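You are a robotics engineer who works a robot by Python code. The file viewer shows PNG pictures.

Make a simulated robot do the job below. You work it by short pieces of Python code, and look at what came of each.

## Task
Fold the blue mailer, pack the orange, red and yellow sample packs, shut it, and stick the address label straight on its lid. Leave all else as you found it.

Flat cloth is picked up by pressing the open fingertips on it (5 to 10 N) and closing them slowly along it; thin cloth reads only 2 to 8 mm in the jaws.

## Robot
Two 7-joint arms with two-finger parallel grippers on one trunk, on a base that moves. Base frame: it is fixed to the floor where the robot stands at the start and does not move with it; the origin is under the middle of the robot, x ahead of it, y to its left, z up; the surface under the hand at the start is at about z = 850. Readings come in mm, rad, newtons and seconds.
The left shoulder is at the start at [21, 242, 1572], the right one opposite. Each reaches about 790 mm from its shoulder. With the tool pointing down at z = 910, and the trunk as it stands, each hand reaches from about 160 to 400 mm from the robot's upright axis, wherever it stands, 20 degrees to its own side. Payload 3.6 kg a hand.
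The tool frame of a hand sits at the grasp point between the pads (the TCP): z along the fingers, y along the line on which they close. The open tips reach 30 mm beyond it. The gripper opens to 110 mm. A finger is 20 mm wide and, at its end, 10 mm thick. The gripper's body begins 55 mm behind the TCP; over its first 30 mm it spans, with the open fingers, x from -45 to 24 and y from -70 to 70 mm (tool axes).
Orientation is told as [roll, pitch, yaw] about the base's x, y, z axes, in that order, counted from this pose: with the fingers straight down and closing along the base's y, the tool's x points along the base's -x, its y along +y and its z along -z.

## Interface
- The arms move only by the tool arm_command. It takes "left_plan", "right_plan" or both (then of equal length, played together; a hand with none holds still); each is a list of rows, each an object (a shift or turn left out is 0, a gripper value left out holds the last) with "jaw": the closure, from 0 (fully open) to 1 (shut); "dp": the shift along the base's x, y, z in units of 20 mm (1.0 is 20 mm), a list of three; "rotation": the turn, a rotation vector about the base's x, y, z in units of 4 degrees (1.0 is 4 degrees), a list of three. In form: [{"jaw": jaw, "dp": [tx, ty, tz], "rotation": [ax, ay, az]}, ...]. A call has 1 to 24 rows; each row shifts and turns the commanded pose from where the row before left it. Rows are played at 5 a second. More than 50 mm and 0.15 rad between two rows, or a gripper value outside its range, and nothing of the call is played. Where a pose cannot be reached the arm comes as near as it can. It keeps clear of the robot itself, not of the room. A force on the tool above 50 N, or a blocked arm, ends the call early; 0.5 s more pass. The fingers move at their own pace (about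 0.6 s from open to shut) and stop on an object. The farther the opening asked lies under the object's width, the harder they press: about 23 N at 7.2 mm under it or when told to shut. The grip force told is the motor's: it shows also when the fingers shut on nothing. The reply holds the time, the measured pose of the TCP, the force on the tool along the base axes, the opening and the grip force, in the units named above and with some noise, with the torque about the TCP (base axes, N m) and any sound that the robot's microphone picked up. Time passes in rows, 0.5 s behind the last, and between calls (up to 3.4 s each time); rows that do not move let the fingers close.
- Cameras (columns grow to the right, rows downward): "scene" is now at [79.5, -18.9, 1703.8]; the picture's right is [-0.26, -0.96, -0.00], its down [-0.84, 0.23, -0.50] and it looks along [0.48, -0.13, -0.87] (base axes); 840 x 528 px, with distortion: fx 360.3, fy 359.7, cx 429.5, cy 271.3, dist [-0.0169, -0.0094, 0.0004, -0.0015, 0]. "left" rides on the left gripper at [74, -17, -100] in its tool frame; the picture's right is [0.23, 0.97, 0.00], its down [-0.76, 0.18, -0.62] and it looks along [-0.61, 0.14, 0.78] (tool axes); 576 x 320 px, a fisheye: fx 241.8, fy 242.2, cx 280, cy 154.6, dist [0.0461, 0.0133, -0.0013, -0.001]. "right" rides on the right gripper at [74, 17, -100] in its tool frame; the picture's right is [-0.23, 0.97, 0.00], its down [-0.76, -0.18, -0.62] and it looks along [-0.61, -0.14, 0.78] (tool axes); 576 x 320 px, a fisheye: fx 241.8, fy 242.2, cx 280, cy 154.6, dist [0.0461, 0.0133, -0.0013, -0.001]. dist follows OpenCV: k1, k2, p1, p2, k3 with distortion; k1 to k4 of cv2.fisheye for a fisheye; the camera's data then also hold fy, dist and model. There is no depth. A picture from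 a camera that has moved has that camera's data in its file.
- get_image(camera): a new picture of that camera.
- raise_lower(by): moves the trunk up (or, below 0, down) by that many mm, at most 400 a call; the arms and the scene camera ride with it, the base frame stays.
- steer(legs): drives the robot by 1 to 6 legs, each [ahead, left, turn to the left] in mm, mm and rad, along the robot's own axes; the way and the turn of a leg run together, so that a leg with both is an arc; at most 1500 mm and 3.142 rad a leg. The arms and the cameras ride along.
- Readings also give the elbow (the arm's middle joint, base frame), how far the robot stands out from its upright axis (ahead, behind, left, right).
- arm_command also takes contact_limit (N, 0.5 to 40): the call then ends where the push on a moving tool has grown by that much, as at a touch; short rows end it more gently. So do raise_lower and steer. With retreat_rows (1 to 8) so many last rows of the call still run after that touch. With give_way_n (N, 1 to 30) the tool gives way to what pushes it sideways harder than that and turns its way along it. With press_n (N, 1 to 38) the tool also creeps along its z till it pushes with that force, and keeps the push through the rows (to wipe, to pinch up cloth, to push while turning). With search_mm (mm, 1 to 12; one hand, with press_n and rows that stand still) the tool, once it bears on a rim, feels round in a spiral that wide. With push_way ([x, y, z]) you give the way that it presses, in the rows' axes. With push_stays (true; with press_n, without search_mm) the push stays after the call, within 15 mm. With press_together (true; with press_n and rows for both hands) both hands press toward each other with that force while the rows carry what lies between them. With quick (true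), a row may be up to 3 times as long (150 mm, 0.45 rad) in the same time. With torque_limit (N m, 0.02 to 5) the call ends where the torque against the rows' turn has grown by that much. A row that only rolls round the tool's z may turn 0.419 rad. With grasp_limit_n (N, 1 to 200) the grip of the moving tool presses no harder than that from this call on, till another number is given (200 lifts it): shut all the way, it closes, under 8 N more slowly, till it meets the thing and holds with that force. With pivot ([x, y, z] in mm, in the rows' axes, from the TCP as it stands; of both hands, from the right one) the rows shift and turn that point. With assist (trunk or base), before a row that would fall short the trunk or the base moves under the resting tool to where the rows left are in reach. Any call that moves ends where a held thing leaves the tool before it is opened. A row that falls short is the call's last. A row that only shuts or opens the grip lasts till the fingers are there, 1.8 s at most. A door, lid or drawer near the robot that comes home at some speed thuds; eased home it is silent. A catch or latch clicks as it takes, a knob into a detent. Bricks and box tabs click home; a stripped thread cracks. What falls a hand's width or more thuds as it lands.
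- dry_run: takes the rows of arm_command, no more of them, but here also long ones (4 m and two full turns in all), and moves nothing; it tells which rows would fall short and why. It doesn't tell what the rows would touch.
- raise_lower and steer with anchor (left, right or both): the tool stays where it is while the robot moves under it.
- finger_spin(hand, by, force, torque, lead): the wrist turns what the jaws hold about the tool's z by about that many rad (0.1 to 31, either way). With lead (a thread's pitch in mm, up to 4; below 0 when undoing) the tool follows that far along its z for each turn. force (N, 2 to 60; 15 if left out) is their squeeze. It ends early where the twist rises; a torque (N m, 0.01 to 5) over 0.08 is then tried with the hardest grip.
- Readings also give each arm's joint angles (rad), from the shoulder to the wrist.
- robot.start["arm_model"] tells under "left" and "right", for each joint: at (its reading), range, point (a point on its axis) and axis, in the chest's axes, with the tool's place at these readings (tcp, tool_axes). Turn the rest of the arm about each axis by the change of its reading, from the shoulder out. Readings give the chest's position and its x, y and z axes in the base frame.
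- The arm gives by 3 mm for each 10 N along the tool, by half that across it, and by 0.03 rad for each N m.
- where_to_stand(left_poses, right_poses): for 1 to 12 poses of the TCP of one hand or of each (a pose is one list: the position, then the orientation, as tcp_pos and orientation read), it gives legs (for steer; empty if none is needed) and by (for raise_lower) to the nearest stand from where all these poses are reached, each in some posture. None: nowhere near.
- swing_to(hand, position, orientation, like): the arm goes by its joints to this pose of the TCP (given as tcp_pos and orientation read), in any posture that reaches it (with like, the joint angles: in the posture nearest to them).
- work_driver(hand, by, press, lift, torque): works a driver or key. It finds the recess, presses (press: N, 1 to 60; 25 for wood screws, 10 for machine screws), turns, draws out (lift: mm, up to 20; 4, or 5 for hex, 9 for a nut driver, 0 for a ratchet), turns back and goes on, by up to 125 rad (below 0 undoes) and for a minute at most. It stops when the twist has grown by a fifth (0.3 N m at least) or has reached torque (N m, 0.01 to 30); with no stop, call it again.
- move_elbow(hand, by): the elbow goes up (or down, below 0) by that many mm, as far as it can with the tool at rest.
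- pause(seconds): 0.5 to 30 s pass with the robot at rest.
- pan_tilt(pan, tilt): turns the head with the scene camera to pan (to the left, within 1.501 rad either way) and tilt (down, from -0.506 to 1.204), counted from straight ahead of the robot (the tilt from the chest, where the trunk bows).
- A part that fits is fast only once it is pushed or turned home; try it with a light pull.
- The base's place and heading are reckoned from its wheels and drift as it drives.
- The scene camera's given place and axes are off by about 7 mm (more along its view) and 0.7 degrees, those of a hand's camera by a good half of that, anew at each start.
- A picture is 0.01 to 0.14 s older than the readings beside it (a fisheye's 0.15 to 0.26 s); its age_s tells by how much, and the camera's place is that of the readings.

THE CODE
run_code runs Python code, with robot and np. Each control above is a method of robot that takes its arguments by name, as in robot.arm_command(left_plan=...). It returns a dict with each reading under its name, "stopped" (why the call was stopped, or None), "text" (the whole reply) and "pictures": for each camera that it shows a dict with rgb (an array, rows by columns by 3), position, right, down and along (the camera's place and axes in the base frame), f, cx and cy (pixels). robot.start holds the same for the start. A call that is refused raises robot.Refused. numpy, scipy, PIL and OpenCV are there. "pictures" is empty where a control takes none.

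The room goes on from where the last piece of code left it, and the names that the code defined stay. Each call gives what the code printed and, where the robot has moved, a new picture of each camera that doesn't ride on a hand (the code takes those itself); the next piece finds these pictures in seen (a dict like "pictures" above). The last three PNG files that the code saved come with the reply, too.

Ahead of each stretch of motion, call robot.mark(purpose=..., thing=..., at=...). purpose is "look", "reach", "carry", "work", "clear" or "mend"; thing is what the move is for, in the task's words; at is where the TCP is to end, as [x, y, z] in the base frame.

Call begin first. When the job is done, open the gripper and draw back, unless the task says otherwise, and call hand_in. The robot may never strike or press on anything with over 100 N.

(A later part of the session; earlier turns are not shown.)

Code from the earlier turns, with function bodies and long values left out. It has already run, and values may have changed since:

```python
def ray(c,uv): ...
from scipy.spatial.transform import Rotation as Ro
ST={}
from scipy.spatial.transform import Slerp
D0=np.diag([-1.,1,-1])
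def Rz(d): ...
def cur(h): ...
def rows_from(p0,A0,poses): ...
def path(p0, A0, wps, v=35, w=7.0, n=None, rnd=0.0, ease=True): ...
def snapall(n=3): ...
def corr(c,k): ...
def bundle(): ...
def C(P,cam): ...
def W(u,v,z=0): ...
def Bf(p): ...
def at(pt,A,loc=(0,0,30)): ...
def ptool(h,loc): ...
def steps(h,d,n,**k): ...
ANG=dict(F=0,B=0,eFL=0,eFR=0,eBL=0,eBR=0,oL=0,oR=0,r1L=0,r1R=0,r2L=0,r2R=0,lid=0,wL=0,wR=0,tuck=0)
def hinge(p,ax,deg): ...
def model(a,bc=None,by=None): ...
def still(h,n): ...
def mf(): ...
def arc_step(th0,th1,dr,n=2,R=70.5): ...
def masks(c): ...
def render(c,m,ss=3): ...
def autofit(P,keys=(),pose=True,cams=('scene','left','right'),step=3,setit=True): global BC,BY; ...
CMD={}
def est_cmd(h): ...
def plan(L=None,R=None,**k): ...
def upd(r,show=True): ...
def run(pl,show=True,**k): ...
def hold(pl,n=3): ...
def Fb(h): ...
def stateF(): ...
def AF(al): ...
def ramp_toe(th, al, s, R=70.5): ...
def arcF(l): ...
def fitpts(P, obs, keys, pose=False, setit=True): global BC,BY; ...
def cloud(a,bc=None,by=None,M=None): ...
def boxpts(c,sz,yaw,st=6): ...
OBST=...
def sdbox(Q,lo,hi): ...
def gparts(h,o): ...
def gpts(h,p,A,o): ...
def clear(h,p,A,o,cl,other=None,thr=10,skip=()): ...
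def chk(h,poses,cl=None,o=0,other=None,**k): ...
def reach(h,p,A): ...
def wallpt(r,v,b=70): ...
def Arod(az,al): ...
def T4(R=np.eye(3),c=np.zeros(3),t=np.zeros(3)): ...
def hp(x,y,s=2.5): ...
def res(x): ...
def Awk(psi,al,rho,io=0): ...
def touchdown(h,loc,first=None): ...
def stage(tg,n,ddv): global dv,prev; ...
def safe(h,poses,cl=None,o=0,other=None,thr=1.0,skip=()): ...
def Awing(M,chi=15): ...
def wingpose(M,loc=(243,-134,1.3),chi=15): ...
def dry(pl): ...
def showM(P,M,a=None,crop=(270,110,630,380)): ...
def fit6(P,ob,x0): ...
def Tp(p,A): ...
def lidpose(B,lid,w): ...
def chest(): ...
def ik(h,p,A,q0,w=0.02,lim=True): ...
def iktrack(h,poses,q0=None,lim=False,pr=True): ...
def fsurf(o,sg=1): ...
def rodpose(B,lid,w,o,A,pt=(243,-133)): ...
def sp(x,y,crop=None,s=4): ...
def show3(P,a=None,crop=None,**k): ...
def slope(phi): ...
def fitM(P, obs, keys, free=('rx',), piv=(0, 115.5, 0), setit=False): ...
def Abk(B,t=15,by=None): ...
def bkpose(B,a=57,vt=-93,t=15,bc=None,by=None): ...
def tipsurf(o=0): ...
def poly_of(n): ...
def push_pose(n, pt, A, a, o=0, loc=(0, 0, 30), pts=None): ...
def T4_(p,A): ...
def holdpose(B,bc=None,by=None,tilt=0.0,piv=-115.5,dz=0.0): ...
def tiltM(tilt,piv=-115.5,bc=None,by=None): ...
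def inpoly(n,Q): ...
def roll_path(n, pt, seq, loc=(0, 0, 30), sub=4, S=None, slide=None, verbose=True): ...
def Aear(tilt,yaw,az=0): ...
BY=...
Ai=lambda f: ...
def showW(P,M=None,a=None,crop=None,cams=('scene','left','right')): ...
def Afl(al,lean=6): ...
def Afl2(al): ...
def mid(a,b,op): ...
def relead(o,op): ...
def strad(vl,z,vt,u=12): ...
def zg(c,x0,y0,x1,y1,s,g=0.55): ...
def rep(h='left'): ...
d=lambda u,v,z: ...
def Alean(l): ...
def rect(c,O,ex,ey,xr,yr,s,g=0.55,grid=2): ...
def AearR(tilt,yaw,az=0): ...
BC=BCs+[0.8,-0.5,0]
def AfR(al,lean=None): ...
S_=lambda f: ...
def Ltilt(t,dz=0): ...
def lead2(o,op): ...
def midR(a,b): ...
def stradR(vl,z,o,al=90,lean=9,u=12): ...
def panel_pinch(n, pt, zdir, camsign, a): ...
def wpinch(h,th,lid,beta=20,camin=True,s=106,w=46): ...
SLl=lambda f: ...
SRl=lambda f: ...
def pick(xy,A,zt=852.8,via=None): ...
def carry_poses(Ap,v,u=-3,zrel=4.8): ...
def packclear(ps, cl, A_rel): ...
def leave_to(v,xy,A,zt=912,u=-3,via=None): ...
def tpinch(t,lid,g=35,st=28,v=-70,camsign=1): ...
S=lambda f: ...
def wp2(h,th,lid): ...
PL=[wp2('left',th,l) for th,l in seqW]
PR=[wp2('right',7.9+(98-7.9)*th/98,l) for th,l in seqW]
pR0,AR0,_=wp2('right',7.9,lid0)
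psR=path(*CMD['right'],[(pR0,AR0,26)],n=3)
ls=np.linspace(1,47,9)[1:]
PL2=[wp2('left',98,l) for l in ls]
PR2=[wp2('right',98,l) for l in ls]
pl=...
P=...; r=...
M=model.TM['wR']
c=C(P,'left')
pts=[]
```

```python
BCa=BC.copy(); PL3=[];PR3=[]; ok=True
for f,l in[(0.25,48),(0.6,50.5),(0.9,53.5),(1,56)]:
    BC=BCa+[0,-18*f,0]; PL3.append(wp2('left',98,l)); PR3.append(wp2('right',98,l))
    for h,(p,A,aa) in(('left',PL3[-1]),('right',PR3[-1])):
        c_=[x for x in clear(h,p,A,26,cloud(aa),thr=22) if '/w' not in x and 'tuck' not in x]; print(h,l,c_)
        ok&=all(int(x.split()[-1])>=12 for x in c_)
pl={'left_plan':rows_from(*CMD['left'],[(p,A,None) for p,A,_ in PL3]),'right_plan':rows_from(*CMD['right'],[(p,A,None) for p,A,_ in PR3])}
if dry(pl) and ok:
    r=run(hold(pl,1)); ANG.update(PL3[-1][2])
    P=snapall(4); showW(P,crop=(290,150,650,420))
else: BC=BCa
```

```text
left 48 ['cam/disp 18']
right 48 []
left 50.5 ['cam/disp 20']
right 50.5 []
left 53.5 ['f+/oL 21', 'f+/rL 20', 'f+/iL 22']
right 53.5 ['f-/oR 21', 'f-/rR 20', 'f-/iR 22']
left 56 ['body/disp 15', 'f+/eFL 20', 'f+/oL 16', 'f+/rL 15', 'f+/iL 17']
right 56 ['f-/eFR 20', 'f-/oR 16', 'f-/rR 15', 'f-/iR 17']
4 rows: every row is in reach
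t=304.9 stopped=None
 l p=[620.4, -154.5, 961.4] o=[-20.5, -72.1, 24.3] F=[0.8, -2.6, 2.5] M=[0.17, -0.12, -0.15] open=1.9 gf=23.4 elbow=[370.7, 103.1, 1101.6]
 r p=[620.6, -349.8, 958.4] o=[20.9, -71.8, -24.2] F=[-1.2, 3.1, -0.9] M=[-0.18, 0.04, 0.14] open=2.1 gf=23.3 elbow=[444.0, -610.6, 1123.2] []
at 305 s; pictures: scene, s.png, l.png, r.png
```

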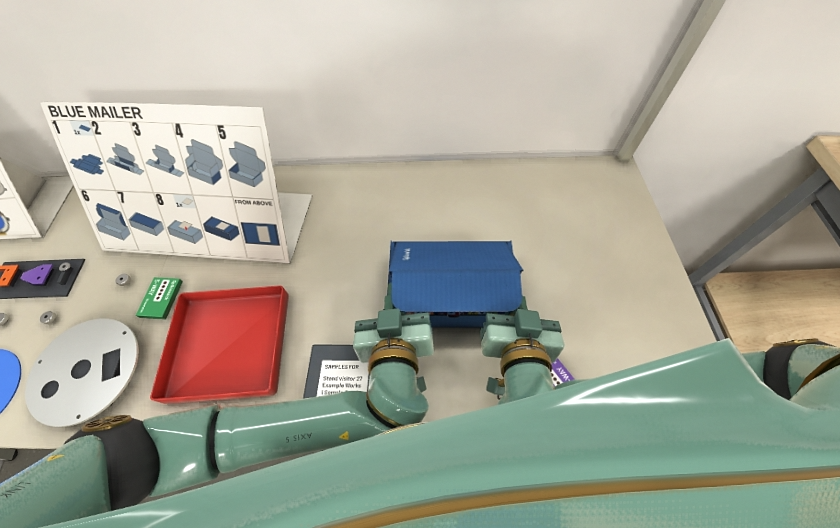

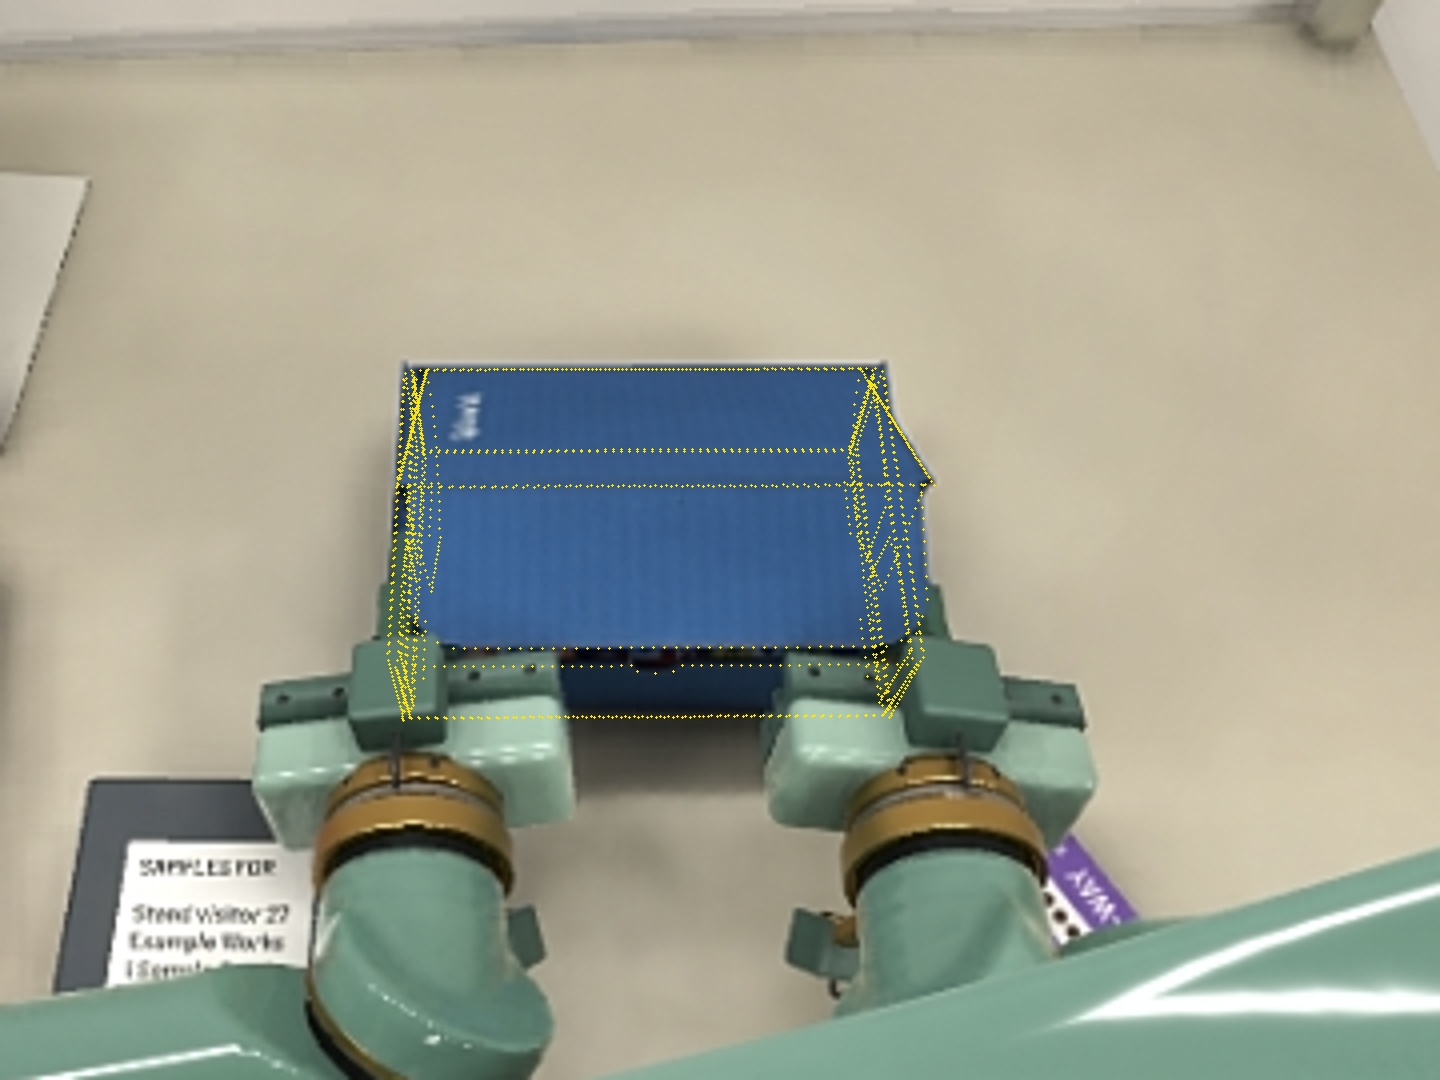

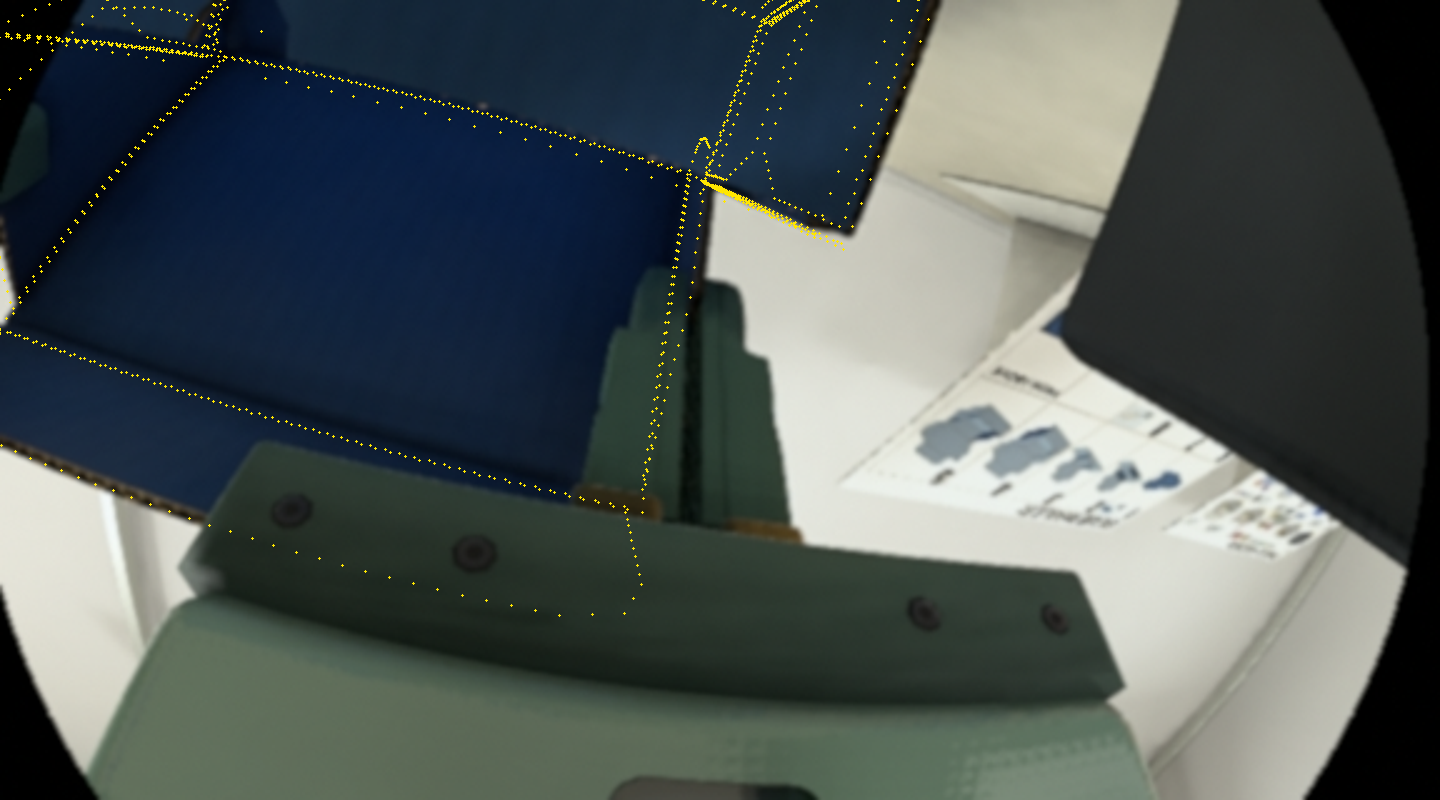

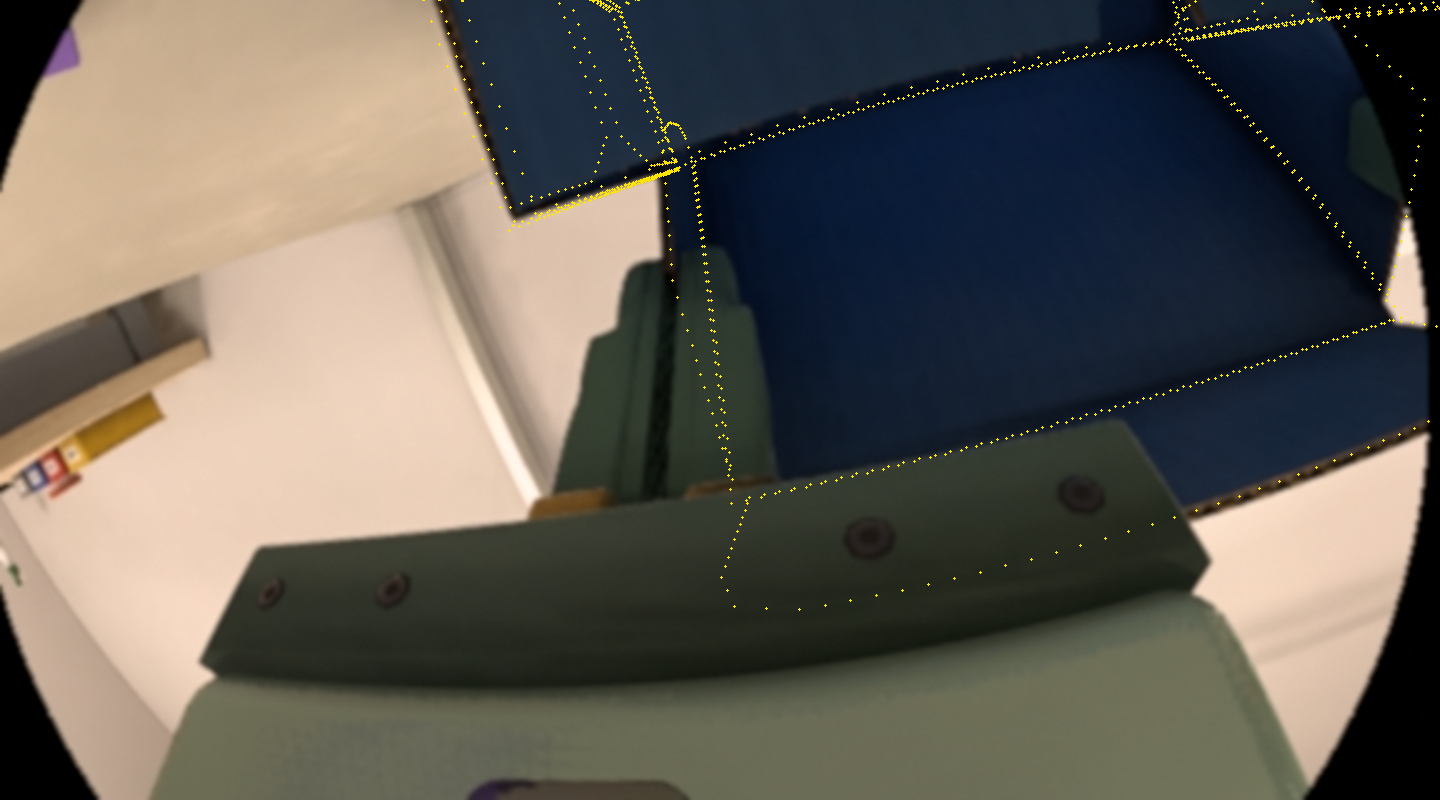

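```python
CR=[290,150,650,420]
obs=[('scene',sp(932,482),'lid',(289,-105)),('scene',sp(398,486),'lid',(289,105)),('scene',sp(404,364),'oL',(74.5,187)),('scene',sp(884,364),'oR',(74.5,-187)),('scene',sp(660,646),'tuck',(353,-82),(353,82)),
('left',hp(848,230),'oL',(-74.5,187)),('right',hp(517,213),'oR',(-74.5,-187)),('left',hp(100,475),'tuck',(353,-82),(353,82)),('right',hp(1300,473),'tuck',(353,-82),(353,82)),('right',hp(1396,321),'lid',(289,105)),('left',hp(10,325),'lid',(289,-105))]
fitpts(P,obs,['lid','tuck'],pose=True)
lid1=ANG['lid']; print('phi',180-ANG['B']-lid1)
ARl=Rz(BY+70)@D0
seqL=[({'lid':l},ARl) for l in (lid1,62,66,70,73)]
pLid=roll_path('lid',(144.5+56,-15),seqL)
pR,AR=CMD['right']; sl=Slerp([0,1],Ro.from_matrix([AR,ARl])); S=lambda f: sl([f])[0].as_matrix()
wp=[(pR-AR[:,2]*26+[0,-8,0],AR,24),(at(W(-72,-150,116),S(0.08)),S(0.08),24),(at(W(-25,-150,172),S(0.55)),S(0.55),0),(at(W(32,-50,160),S(0.95)),S(0.95),0),(pLid[0][0]+[0,0,9],ARl,0)]
trR=[(pR+[0,-2,0],AR,24),(pR+[0,-4,0],AR,24)]+path(pR+[0,-4,0],AR,wp,v=26,w=7.5,rnd=10)
aa=dict(ANG,wR=89)
safe('right',trR,cloud(aa),o=24,thr=5,other=('left',*cur('left'),3))
plR={'right_plan':rows_from(pR,AR,trR)}; dry(plR); iktrack('right',trR[::4]+[trR[-1]])
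```

```text
fit [ 686.7 -251.3  850.3] 0.43 {'lid': 56.3, 'tuck': 49.6} [-0.2 -1.3 -0.6 -1.2 -0.6  1.  -0.9  0.2 -1.4 -2.1  7.4  0.5  5.7 -1.5
  1.5  0.  -3.  -0.2  0.3]
phi 36.670821631358535
{'lid': 56} tip [ 38. -15. 113.] q [211. -21.] c [10. 10. 30.]
{'lid': 62} tip [ 35. -15. 108.] q [211. -21.] c [10. 10. 30.]
{'lid': 66} tip [ 32. -15. 104.] q [211. -21.] c [10. 10. 30.]
{'lid': 70} tip [ 30. -15. 100.] q [211. -21.] c [10. 10. 30.]
{'lid': 73} tip [ 29. -15.  97.] q [211. -21.] c [10. 10. 30.]
22 rows: every row is in reach
[ 0.16  0.73 -1.39  1.97 -0.38 -1.91  2.6 ] 0.0 0.0 [ 444. -612. 1124.]
[ 0.12  0.89 -1.44  2.13 -0.39 -1.91  2.58] 0.0 0.0 [ 438. -653. 1156.]
[ 0.35  1.19 -1.48  2.4  -0.11 -1.54  2.1 ] 0.0 0.0 [ 476. -700. 1238.]
[ 0.67  1.34 -1.39  2.47  0.6  -1.27  1.38] 0.0 0.1 [ 496. -714. 1298.]
[ 0.99  1.01 -1.38  2.16  1.36 -1.55  0.9 ] 0.0 0.0 [ 576. -642. 1268.]
[ 1.08  0.66 -1.43  1.73  1.66 -1.74  0.64] 0.0 0.0 [ 626. -546. 1247.]
[ 1.08  0.62 -1.44  1.68  1.66 -1.73  0.62] 0.0 0.0 [ 628. -534. 1242.]
at 305 s; pictures: scene
```

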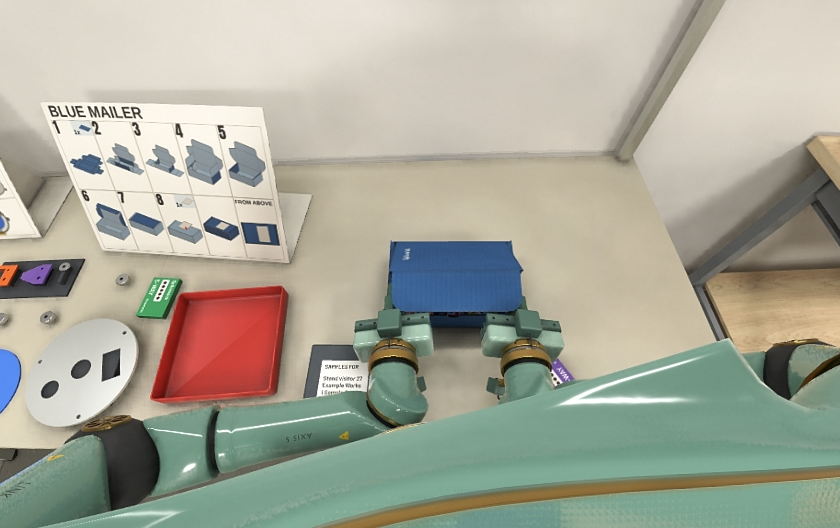

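```python
wp=[(pR-AR[:,2]*26+[0,-8,0],AR,24),(at(W(-66,-152,114),S(0.06)),S(0.06),24),(at(W(15,-152,150),S(0.5)),S(0.5),0),(at(W(42,-60,152),S(0.95)),S(0.95),0),(pLid[0][0]+[0,0,8],ARl,0)]
trR=[(pR+[0,-2,0],AR,24),(pR+[0,-4,0],AR,24)]+path(pR+[0,-4,0],AR,wp,v=26,w=7.5,rnd=10)
ok=safe('right',trR,cloud(aa),o=24,thr=5,other=('left',*cur('left'),3))
plR={'right_plan':rows_from(pR,AR,trR)}; ok&=dry(plR)
if ok:
    robot.mark(purpose='clear',thing='blue mailer right lid wing',at=trR[4][0].tolist())
    r=run({'right_plan':plR['right_plan'][:2]+[{}]})
    P=snapall(2); showW(P,a=aa,cams=('right',))
    print(ST['right_contact_force'],ST['left_contact_force'])
```

```text
22 rows: every row is in reach
t=305.8 stopped=None
 l p=[620.3, -154.4, 961.1] o=[-20.6, -72.1, 24.8] F=[0.1, -1.1, 1.8] M=[0.13, -0.12, -0.07] open=1.9 gf=23.1 elbow=[370.7, 103.1, 1101.6]
 r p=[620.6, -353.8, 961.2] o=[20.9, -72.0, -24.9] F=[-0.4, 0.1, -0.4] M=[0.02, -0.04, -0.02] open=23.8 gf=0.2 elbow=[443.6, -613.8, 1124.4] []
[-0.4, 0.1, -0.4] [0.1, -1.1, 1.8]
at 306 s; pictures: scene, r.png
```

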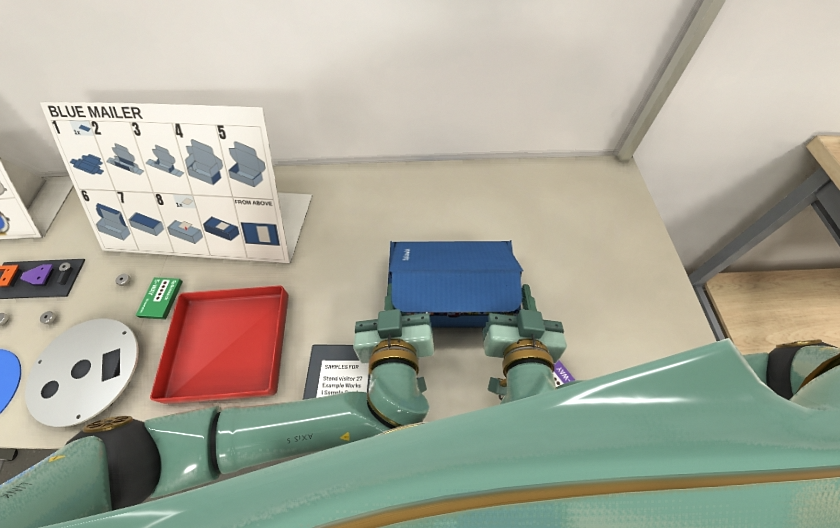

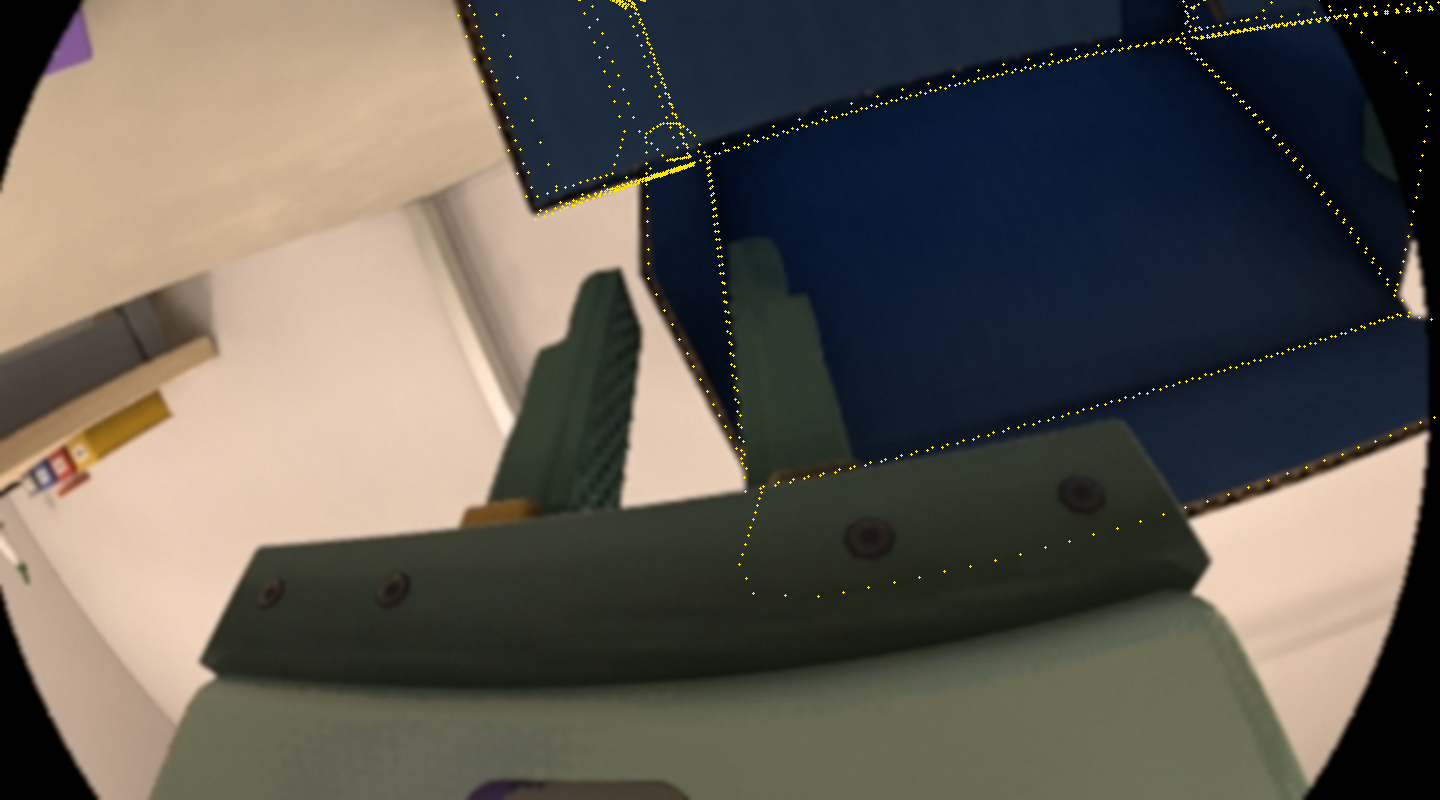

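```python
ANG['wR']=89
robot.mark(purpose='reach',thing='blue mailer lid (hold it down)',at=pLid[0][0].tolist())
r=run({'right_plan':rows_from(*CMD['right'],trR[2:])})
if not r['bad']:
    r=run(steps('right',[0,0,-2.5],5),contact_limit=2.5)
    print(Bf(ptool('right',(0,0,30))).round(1),Bf(pLid[0][0]+ARl@[0,0,30]).round(1))
P=snapall(4); showW(P,cams=('scene','right'))
```

```text
t=310.3 stopped=None
 l p=[620.2, -154.5, 961.0] o=[-20.7, -72.1, 24.9] F=[-0.4, -0.4, 2.3] M=[0.12, -0.16, -0.04] open=1.9 gf=22.7 elbow=[368.9, 102.3, 1103.7]
 r p=[725.4, -266.4, 1001.5] o=[0.3, 0.0, 70.5] F=[-0.2, 0.5, -1.6] M=[-0.03, 0.0, -0.01] open=0.0 gf=17.9 elbow=[638.1, -531.2, 1266.1] []
t=312.0 stopped=stopped in row 5 (right hand): the force on the tool changed by as much as was asked; the commanded pose now lies on the row's line, as far along as the tool got
 l p=[620.9, -154.4, 960.4] o=[-20.4, -72.2, 24.4] F=[-0.7, 0.0, 1.7] M=[0.05, -0.05, -0.04] open=1.9 gf=23.2 elbow=[368.9, 102.3, 1103.7]
 r p=[726.0, -264.8, 990.9] o=[0.3, -0.1, 70.5] F=[1.0, 0.4, 0.0] M=[0.02, -0.02, 0.01] open=0.0 gf=18.0 elbow=[635.7, -531.5, 1256.8] []
[ 39.  -13.7 110.6] [ 38.5 -15.  113.4]
at 312 s; pictures: scene, s.png, r.png
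```

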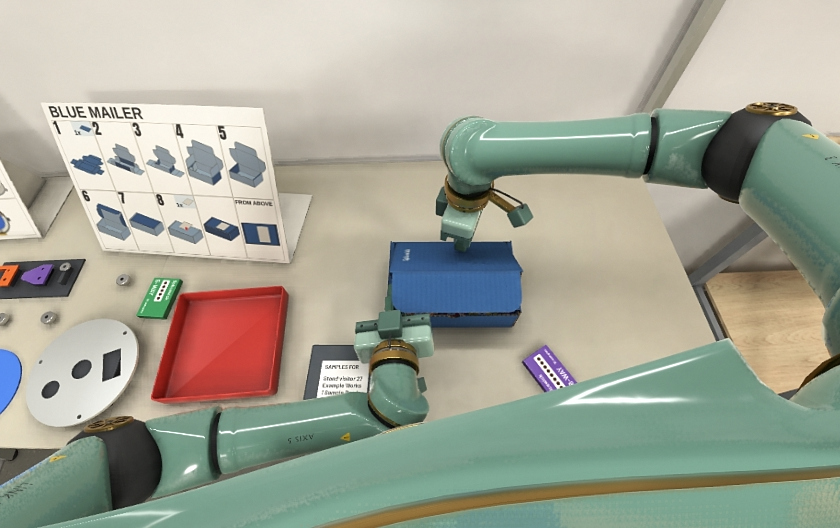

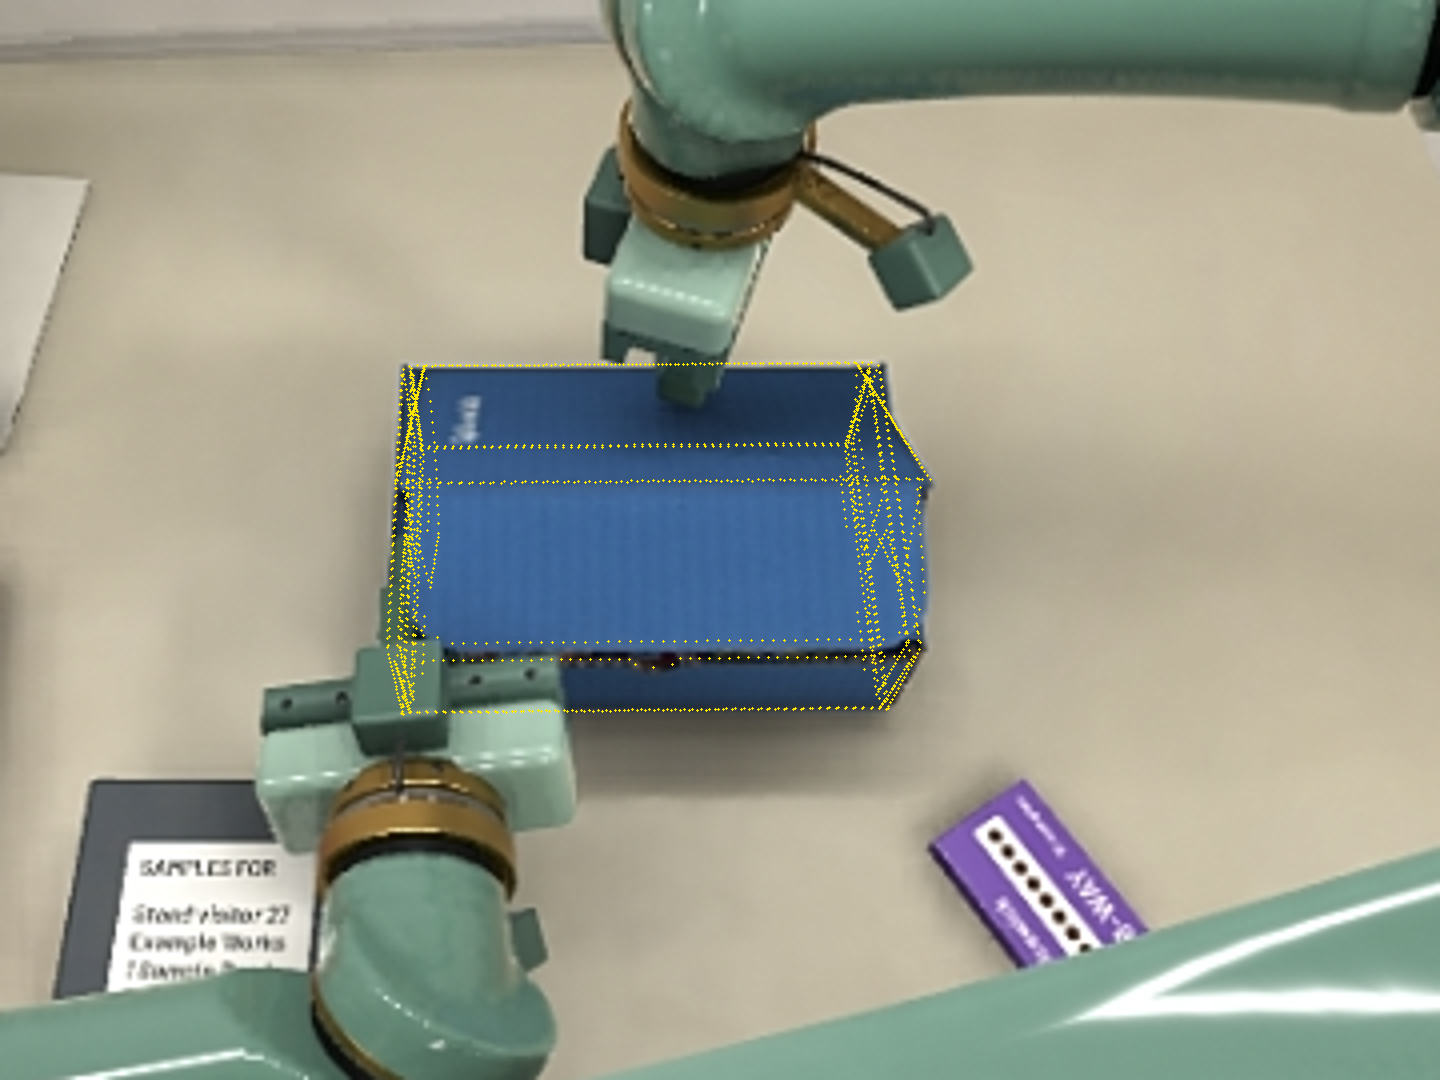

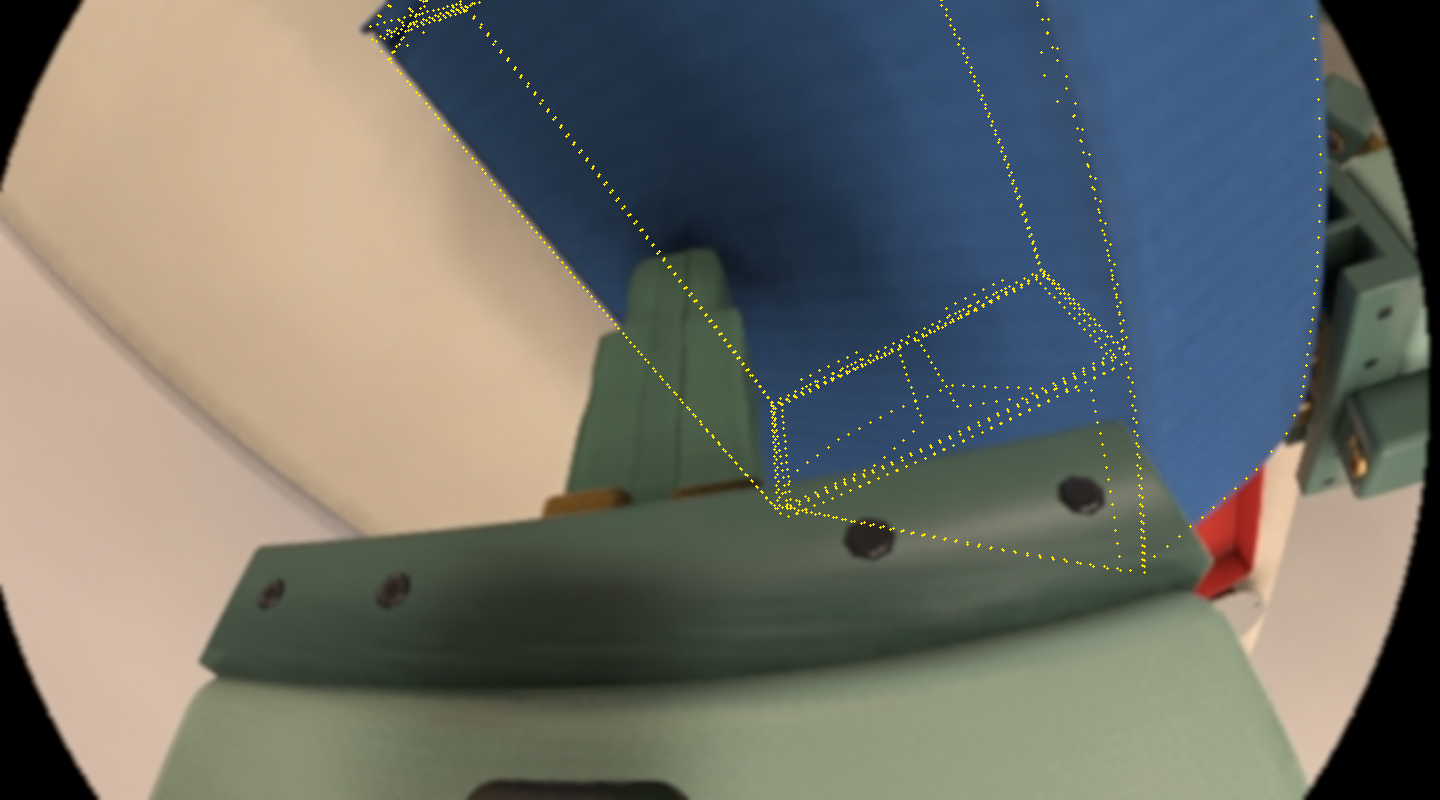

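```python
ANG['wL']=89; ANG['tuck']=50; ANG['lid']=57
seqT=[({'lid':l,'tuck':t},Alean(le)) for l,t,le in[(57,50,22),(57,65,24),(58,80,27),(61,93,30),(65,104,32),(69,105,33),(73,103,33)]]
pT=roll_path('tuck',(289+50,4),seqT)
seqL=[({'lid':s[0]['lid']},ARl) for s in seqT]
pLid=roll_path('lid',(144.5+56,-15),seqL,verbose=False)
offR=cur('right')[0]+[0,0,-1.5]-pLid[0][0]; print(offR)
for a_,b_ in zip(pT,pLid):
    print(a_[3]['lid'],a_[3]['tuck'],[x for x in clear('left',a_[0],a_[1],0,cloud(a_[3]),other=('right',b_[0]+offR,b_[1],0),thr=14) if 'tuck' not in x],round(reach('left',a_[0],a_[1])))
pL,AL=CMD['left']; A0=pT[0][1]; sl=Slerp([0,1],Ro.from_matrix([AL,A0])); S=lambda f: sl([f])[0].as_matrix()
p1=pL+[0,4,0]
wp=[(p1-AL[:,2]*30,AL,24),(at(W(-122,88,128),S(0.1)),S(0.1),24),(at(W(-122,50,168),S(0.6)),S(0.6),0),(pT[0][0]+[-4,4,17],A0,0),(pT[0][0]+[0,0,5],A0,0)]
trL=[(pL+[0,2,0],AL,24),(p1,AL,24),(p1,AL,24)]+path(p1,AL,wp,v=22,w=7.5,rnd=9)
ok=safe('left',trL,cloud(ANG),o=24,thr=6,other=('right',*cur('right'),0))
plL={'left_plan':rows_from(pL,AL,trL)}; ok&=dry(plL); dry({'left_plan':rows_from(pL,AL,trL[2::2]+[o[:3] for o in pT])}); iktrack('left',trL[::4]+[pT[0],pT[-1]])
```

```text
{'lid': 57, 'tuck': 50} tip [-89.   4. 148.] q [349.   4.] c [10.  0. 30.]
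{'lid': 57, 'tuck': 65} tip [-84.   4. 135.] q [329.   4.] c [-10.   0.  30.]
{'lid': 58, 'tuck': 80} tip [-79.   4. 124.] q [329.   4.] c [-10.   0.  30.]
{'lid': 61, 'tuck': 93} tip [-75.   4. 110.] q [329.   4.] c [-10.   0.  30.]
{'lid': 65, 'tuck': 104} tip [-70.   4.  97.] q [329.   4.] c [-10.   0.  30.]
{'lid': 69, 'tuck': 105} tip [-71.   4.  87.] q [329.   4.] c [-10.   0.  30.]
{'lid': 73, 'tuck': 103} tip [-73.   4.  77.] q [329.   4.] c [-10.   0.  30.]
[ 1.23345423  1.17319837 -3.751395  ]
57 50 [] 427
57.0 65.0 [] 432
58.0 80.0 [] 436
61.0 93.0 [] 442
65.0 104.0 [] 450
69.0 105.0 ['f+/F 9', 'f-/F 10'] 455
73.0 103.0 ['f+/F 1', 'f-/F 5'] 459
  left 0 ['f+/wL 4']
16 rows: left hand would fall short: row 8, 9, 10, 11, 12, 13, 14, 15 (row 8: the arm would meet the robot's body; short by 18.0 mm and 0.035 rad; another posture of the arm reaches the last pose; with assist the robot looks for a place from which the rows are in reach)
14 rows: left hand would fall short: row 4, 5, 6, 7, 8, 9, 10, 11, 12, 13, 14 (row 4: the arm would meet the robot's body; short by 30.0 mm and 0.14 rad; another posture of the arm reaches the last pose; with assist the robot looks for a place from which the rows are in reach)
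[ 0.55  0.23 -1.72  1.64 -0.33 -1.63  2.34] 0.0 0.0 [ 369.  105. 1103.]
[ 0.5   0.27 -1.73  1.74 -0.34 -1.7   2.33] 0.0 0.0 [ 352.  112. 1098.]
[ 0.4   0.27 -1.66  2.   -0.11 -1.89  2.12] 0.0 0.0 [ 327.  105. 1086.]
[ 0.32 -0.01 -1.27  2.02  0.55 -2.24  1.79] 0.0 0.0 [ 337.   18. 1078.]
[ 0.35 -0.19 -1.12  1.76  0.75 -2.3   1.7 ] 0.0 0.0 [ 360.  -31. 1093.]
[ 0.44 -0.05 -1.38  1.61  0.44 -1.81  1.73] 0.0 0.0 [ 372.   13. 1093.]
at 312 s; pictures: scene
```

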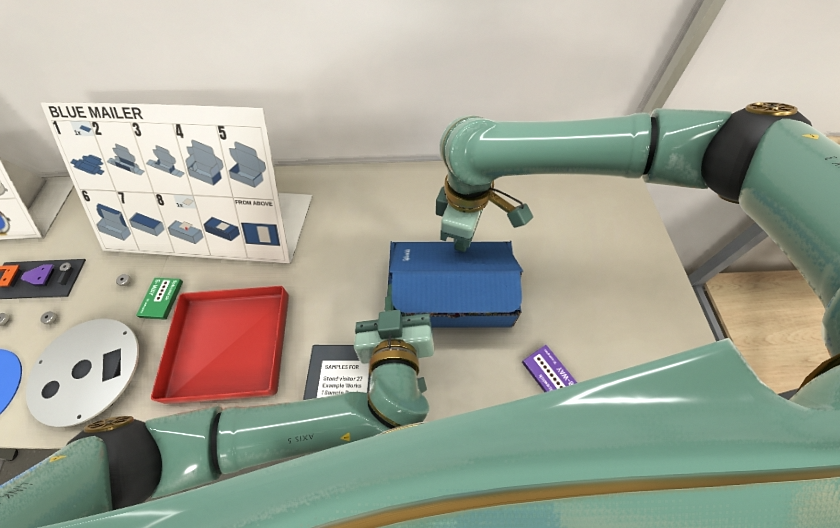

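```python
def elev(A): return np.degrees(np.arcsin(-A[2,2]))
print(elev(AL),elev(A0))
wp=[(p1-AL[:,2]*24,AL,24),(at(W(-90,101,111),S(0.33)),S(0.33),24),(at(W(-119,92,128),S(0.65)),S(0.65),24),(at(W(-117,55,166),S(0.92)),S(0.92),0),(pT[0][0]+[-4,8,18],A0,0),(pT[0][0]+[0,0,5],A0,0)]
trL=[(pL+[0,2,0],AL,24),(p1,AL,24),(p1,AL,24)]+path(p1,AL,wp,v=22,w=7.5,rnd=8)
ok=safe('left',trL[1:],cloud(ANG),o=24,thr=6,other=('right',*cur('right'),0))
plL={'left_plan':rows_from(pL,AL,trL)}; ok&=dry(plL); ok&=dry({'left_plan':rows_from(pL,AL,trL[2::2]+[o[:3] for o in pT])}); print(ok)
```

```text
17.15933488486472 68.0
  left 4 ['t-/tuck 5']
16 rows: left hand would fall short: row 8, 9, 10, 11, 12, 13, 14 (row 8: the arm would meet the robot's body; short by 14.0 mm and 0.122 rad; another posture of the arm reaches the last pose; with assist the robot looks for a place from which the rows are in reach)
14 rows: left hand would fall short: row 4, 5, 6, 7, 8, 9, 10, 11, 12, 13, 14 (row 4: the arm would meet the robot's body; short by 29.0 mm and 0.262 rad; another posture of the arm reaches the last pose; with assist the robot looks for a place from which the rows are in reach)
False
at 312 s; pictures: scene
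```

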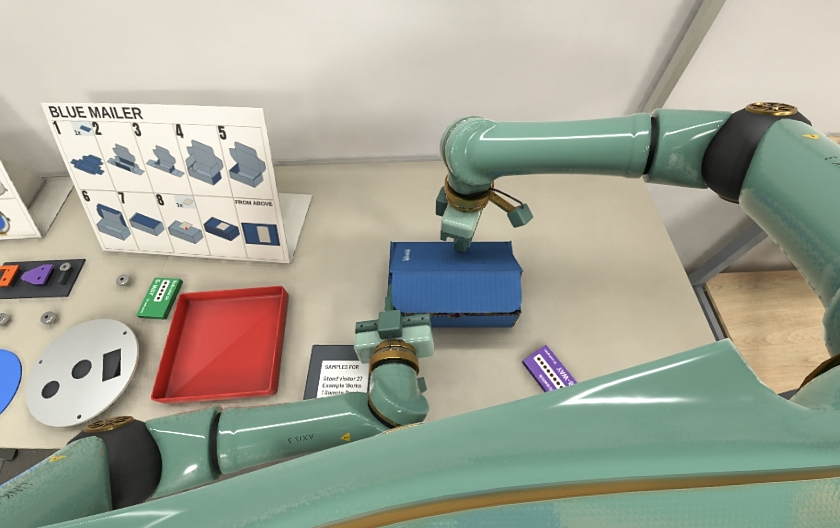

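```python
wp=[(p1-AL[:,2]*24,AL,24),(at(W(-61,110,105),S(0.16)),S(0.16),0),(at(W(-60,124,106),S(0.33)),S(0.33),0),(at(W(-58,142,128),S(0.6)),S(0.6),0),(at(W(-62,128,172),S(0.9)),S(0.9),0),(at(W(-84,30,174),A0),A0,0),(pT[0][0]+[0,0,5],A0,0)]
trL=[(pL+[0,2,0],AL,24),(p1,AL,24),(p1,AL,24)]+path(p1,AL,wp,v=22,w=6,rnd=7)
ok=safe('left',trL[1:],cloud(ANG),o=24,thr=6,other=('right',*cur('right'),0))
chk('left',trL,{},o=24,thr=20)
plL={'left_plan':rows_from(pL,AL,trL)}; ok&=dry(plL); ok&=dry({'left_plan':rows_from(pL,AL,trL[2::2]+[o[:3] for o in pT])}); print(ok,[o for _,_,o in trL])
```

```text
left 0 ['body/disp 16']
  left 1 ['body/disp 15']
  left 2 ['body/disp 15']
  left 3 ['body/disp 19']
  left 5 ['cam/disp 14']
  left 6 ['cam/disp 11']
  left 7 ['cam/disp 17']
21 rows: every row is in reach
17 rows: every row is in reach
True [24, 24, 24, 24, 0, 0, 0, 0, 0, 0, 0, 0, 0, 0, 0, 0, 0, 0, 0, 0, 0]
at 312 s; pictures: scene
```

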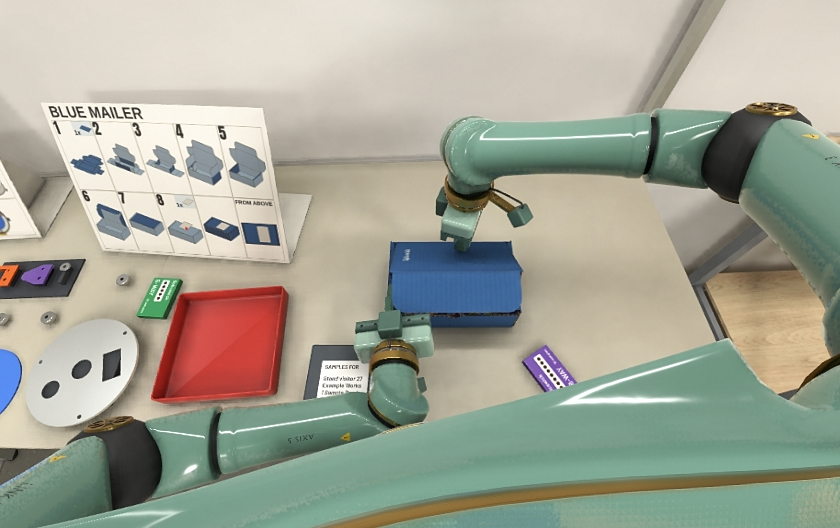

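```python
trL[4]=(trL[4][0],trL[4][1],24)
plL={'left_plan':rows_from(pL,AL,trL)}
robot.mark(purpose='clear',thing='blue mailer left lid wing',at=trL[5][0].tolist())
r=run({'left_plan':[{}]+plL['left_plan'][:3],'right_plan':[{'dp':[0,0,-1.5/20]},{},{},{}]})
P=snapall(2); showW(P,cams=('left',))
print(ST['left_contact_force'],ST['right_contact_force'])
```

```text
t=312.9 stopped=None
 l p=[620.3, -150.5, 961.0] o=[-20.4, -72.2, 24.4] F=[-0.6, 0.2, -0.9] M=[0.01, 0.01, 0.02] open=24.0 gf=0.3 elbow=[366.7, 105.7, 1107.3]
 r p=[726.2, -264.7, 990.4] o=[0.3, -0.1, 70.5] F=[-1.1, -0.4, 2.2] M=[-0.04, 0.04, -0.01] open=0.0 gf=17.0 elbow=[635.7, -531.5, 1256.8] []
[-0.6, 0.2, -0.9] [-1.1, -0.4, 2.2]
at 313 s; pictures: scene, l.png
```

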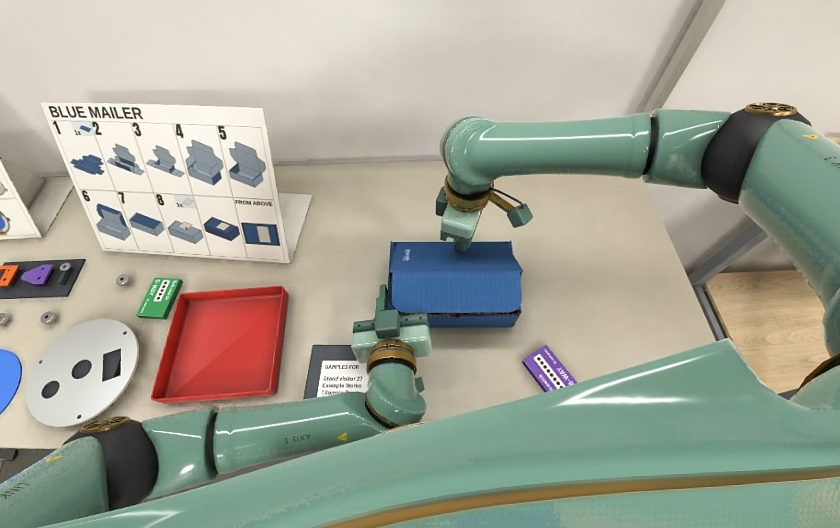

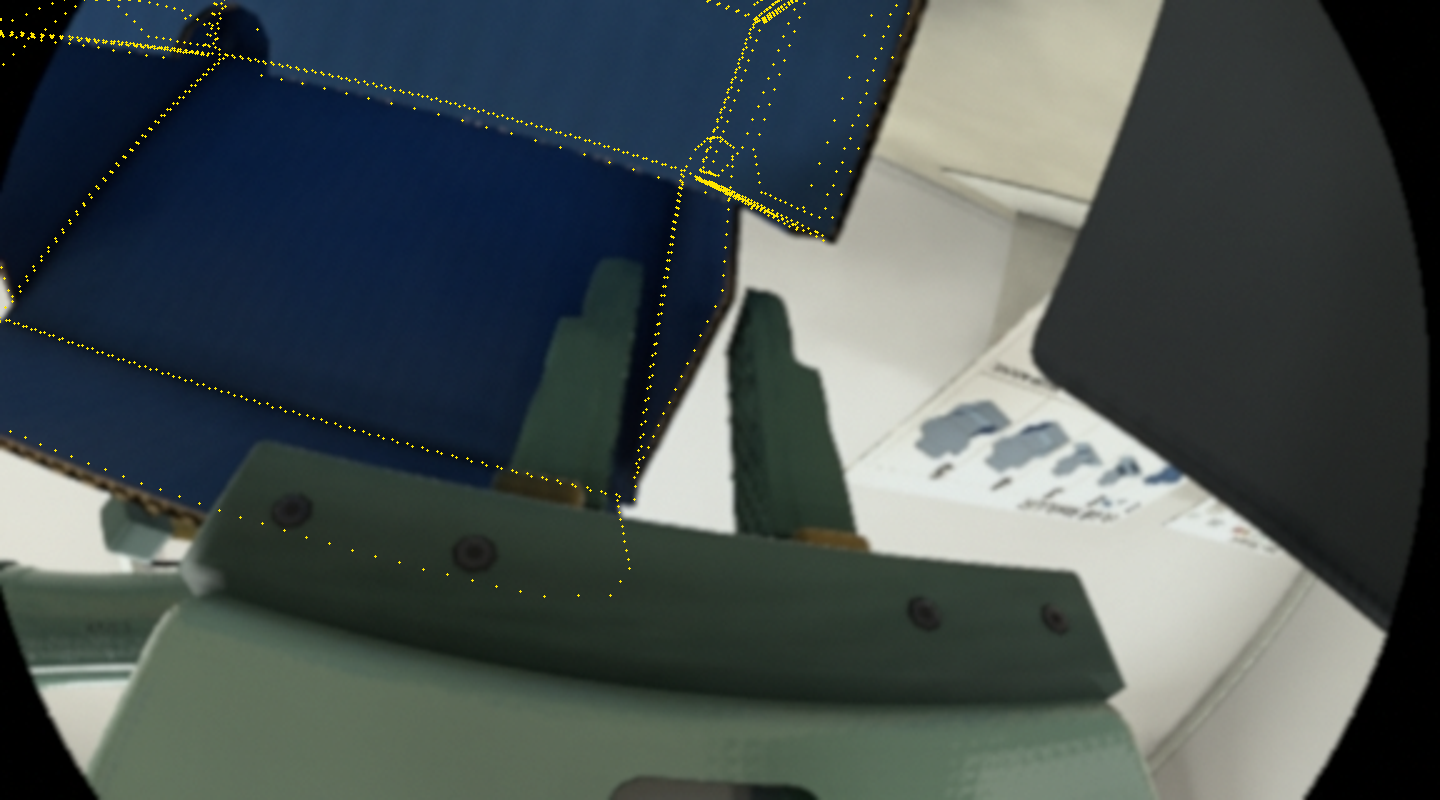

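```python
robot.mark(purpose='reach',thing='blue mailer tuck flap',at=pT[0][0].tolist())
r=run({'left_plan':rows_from(*CMD['left'],trL[3:])})
if not r['bad']:
    robot.mark(purpose='work',thing='blue mailer tuck flap (fold it into the tray)',at=pT[-1][0].tolist())
    def dense(Ps,i0,i1,off=np.zeros(3),k=2):
        out=[]
        for i in range(i0,i1):
            sl=Slerp([0,1],Ro.from_matrix([Ps[i][1],Ps[i+1][1]]))
            for j in range(1,k+1): f=j/k; out.append((Ps[i][0]*(1-f)+Ps[i+1][0]*f+off,sl([f])[0].as_matrix(),None))
        return out
    offR=CMD['right'][0]-pLid[0][0]
    psL=[(pT[0][0],pT[0][1],None)]+dense(pT,0,3); psR=[(CMD['right'][0],ARl,None)]+dense(pLid,0,3,offR)
    pl={'left_plan':rows_from(*CMD['left'],psL),'right_plan':rows_from(*CMD['right'],psR)}
    r=run(hold(pl,1)); ANG.update(lid=61,tuck=93)
P=snapall(4); showW(P)
```

```text
t=316.9 stopped=None
 l p=[586.8, -247.5, 1031.7] o=[0.2, -22.2, 0.2] F=[-0.1, 0.4, -0.1] M=[-0.02, -0.02, 0.0] open=0.0 gf=18.0 elbow=[431.9, 19.5, 1131.3]
 r p=[726.0, -265.4, 990.3] o=[0.3, -0.1, 70.5] F=[-0.7, 0.6, 1.6] M=[0.01, 0.01, -0.02] open=0.0 gf=18.3 elbow=[635.7, -531.5, 1256.8] []
t=318.7 stopped=None
 l p=[597.0, -248.3, 987.6] o=[0.0, -30.3, 0.4] F=[-3.0, 0.3, 1.5] M=[0.05, 0.02, 0.0] open=0.0 gf=18.5 elbow=[426.8, 31.3, 1126.7]
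 r p=[724.0, -265.3, 987.3] o=[-0.3, -0.2, 70.5] F=[3.1, -0.8, 0.0] M=[-0.01, -0.13, 0.03] open=0.0 gf=18.1 elbow=[636.2, -532.3, 1255.6] []
at 319 s; pictures: scene, s.png, l.png, r.png
```

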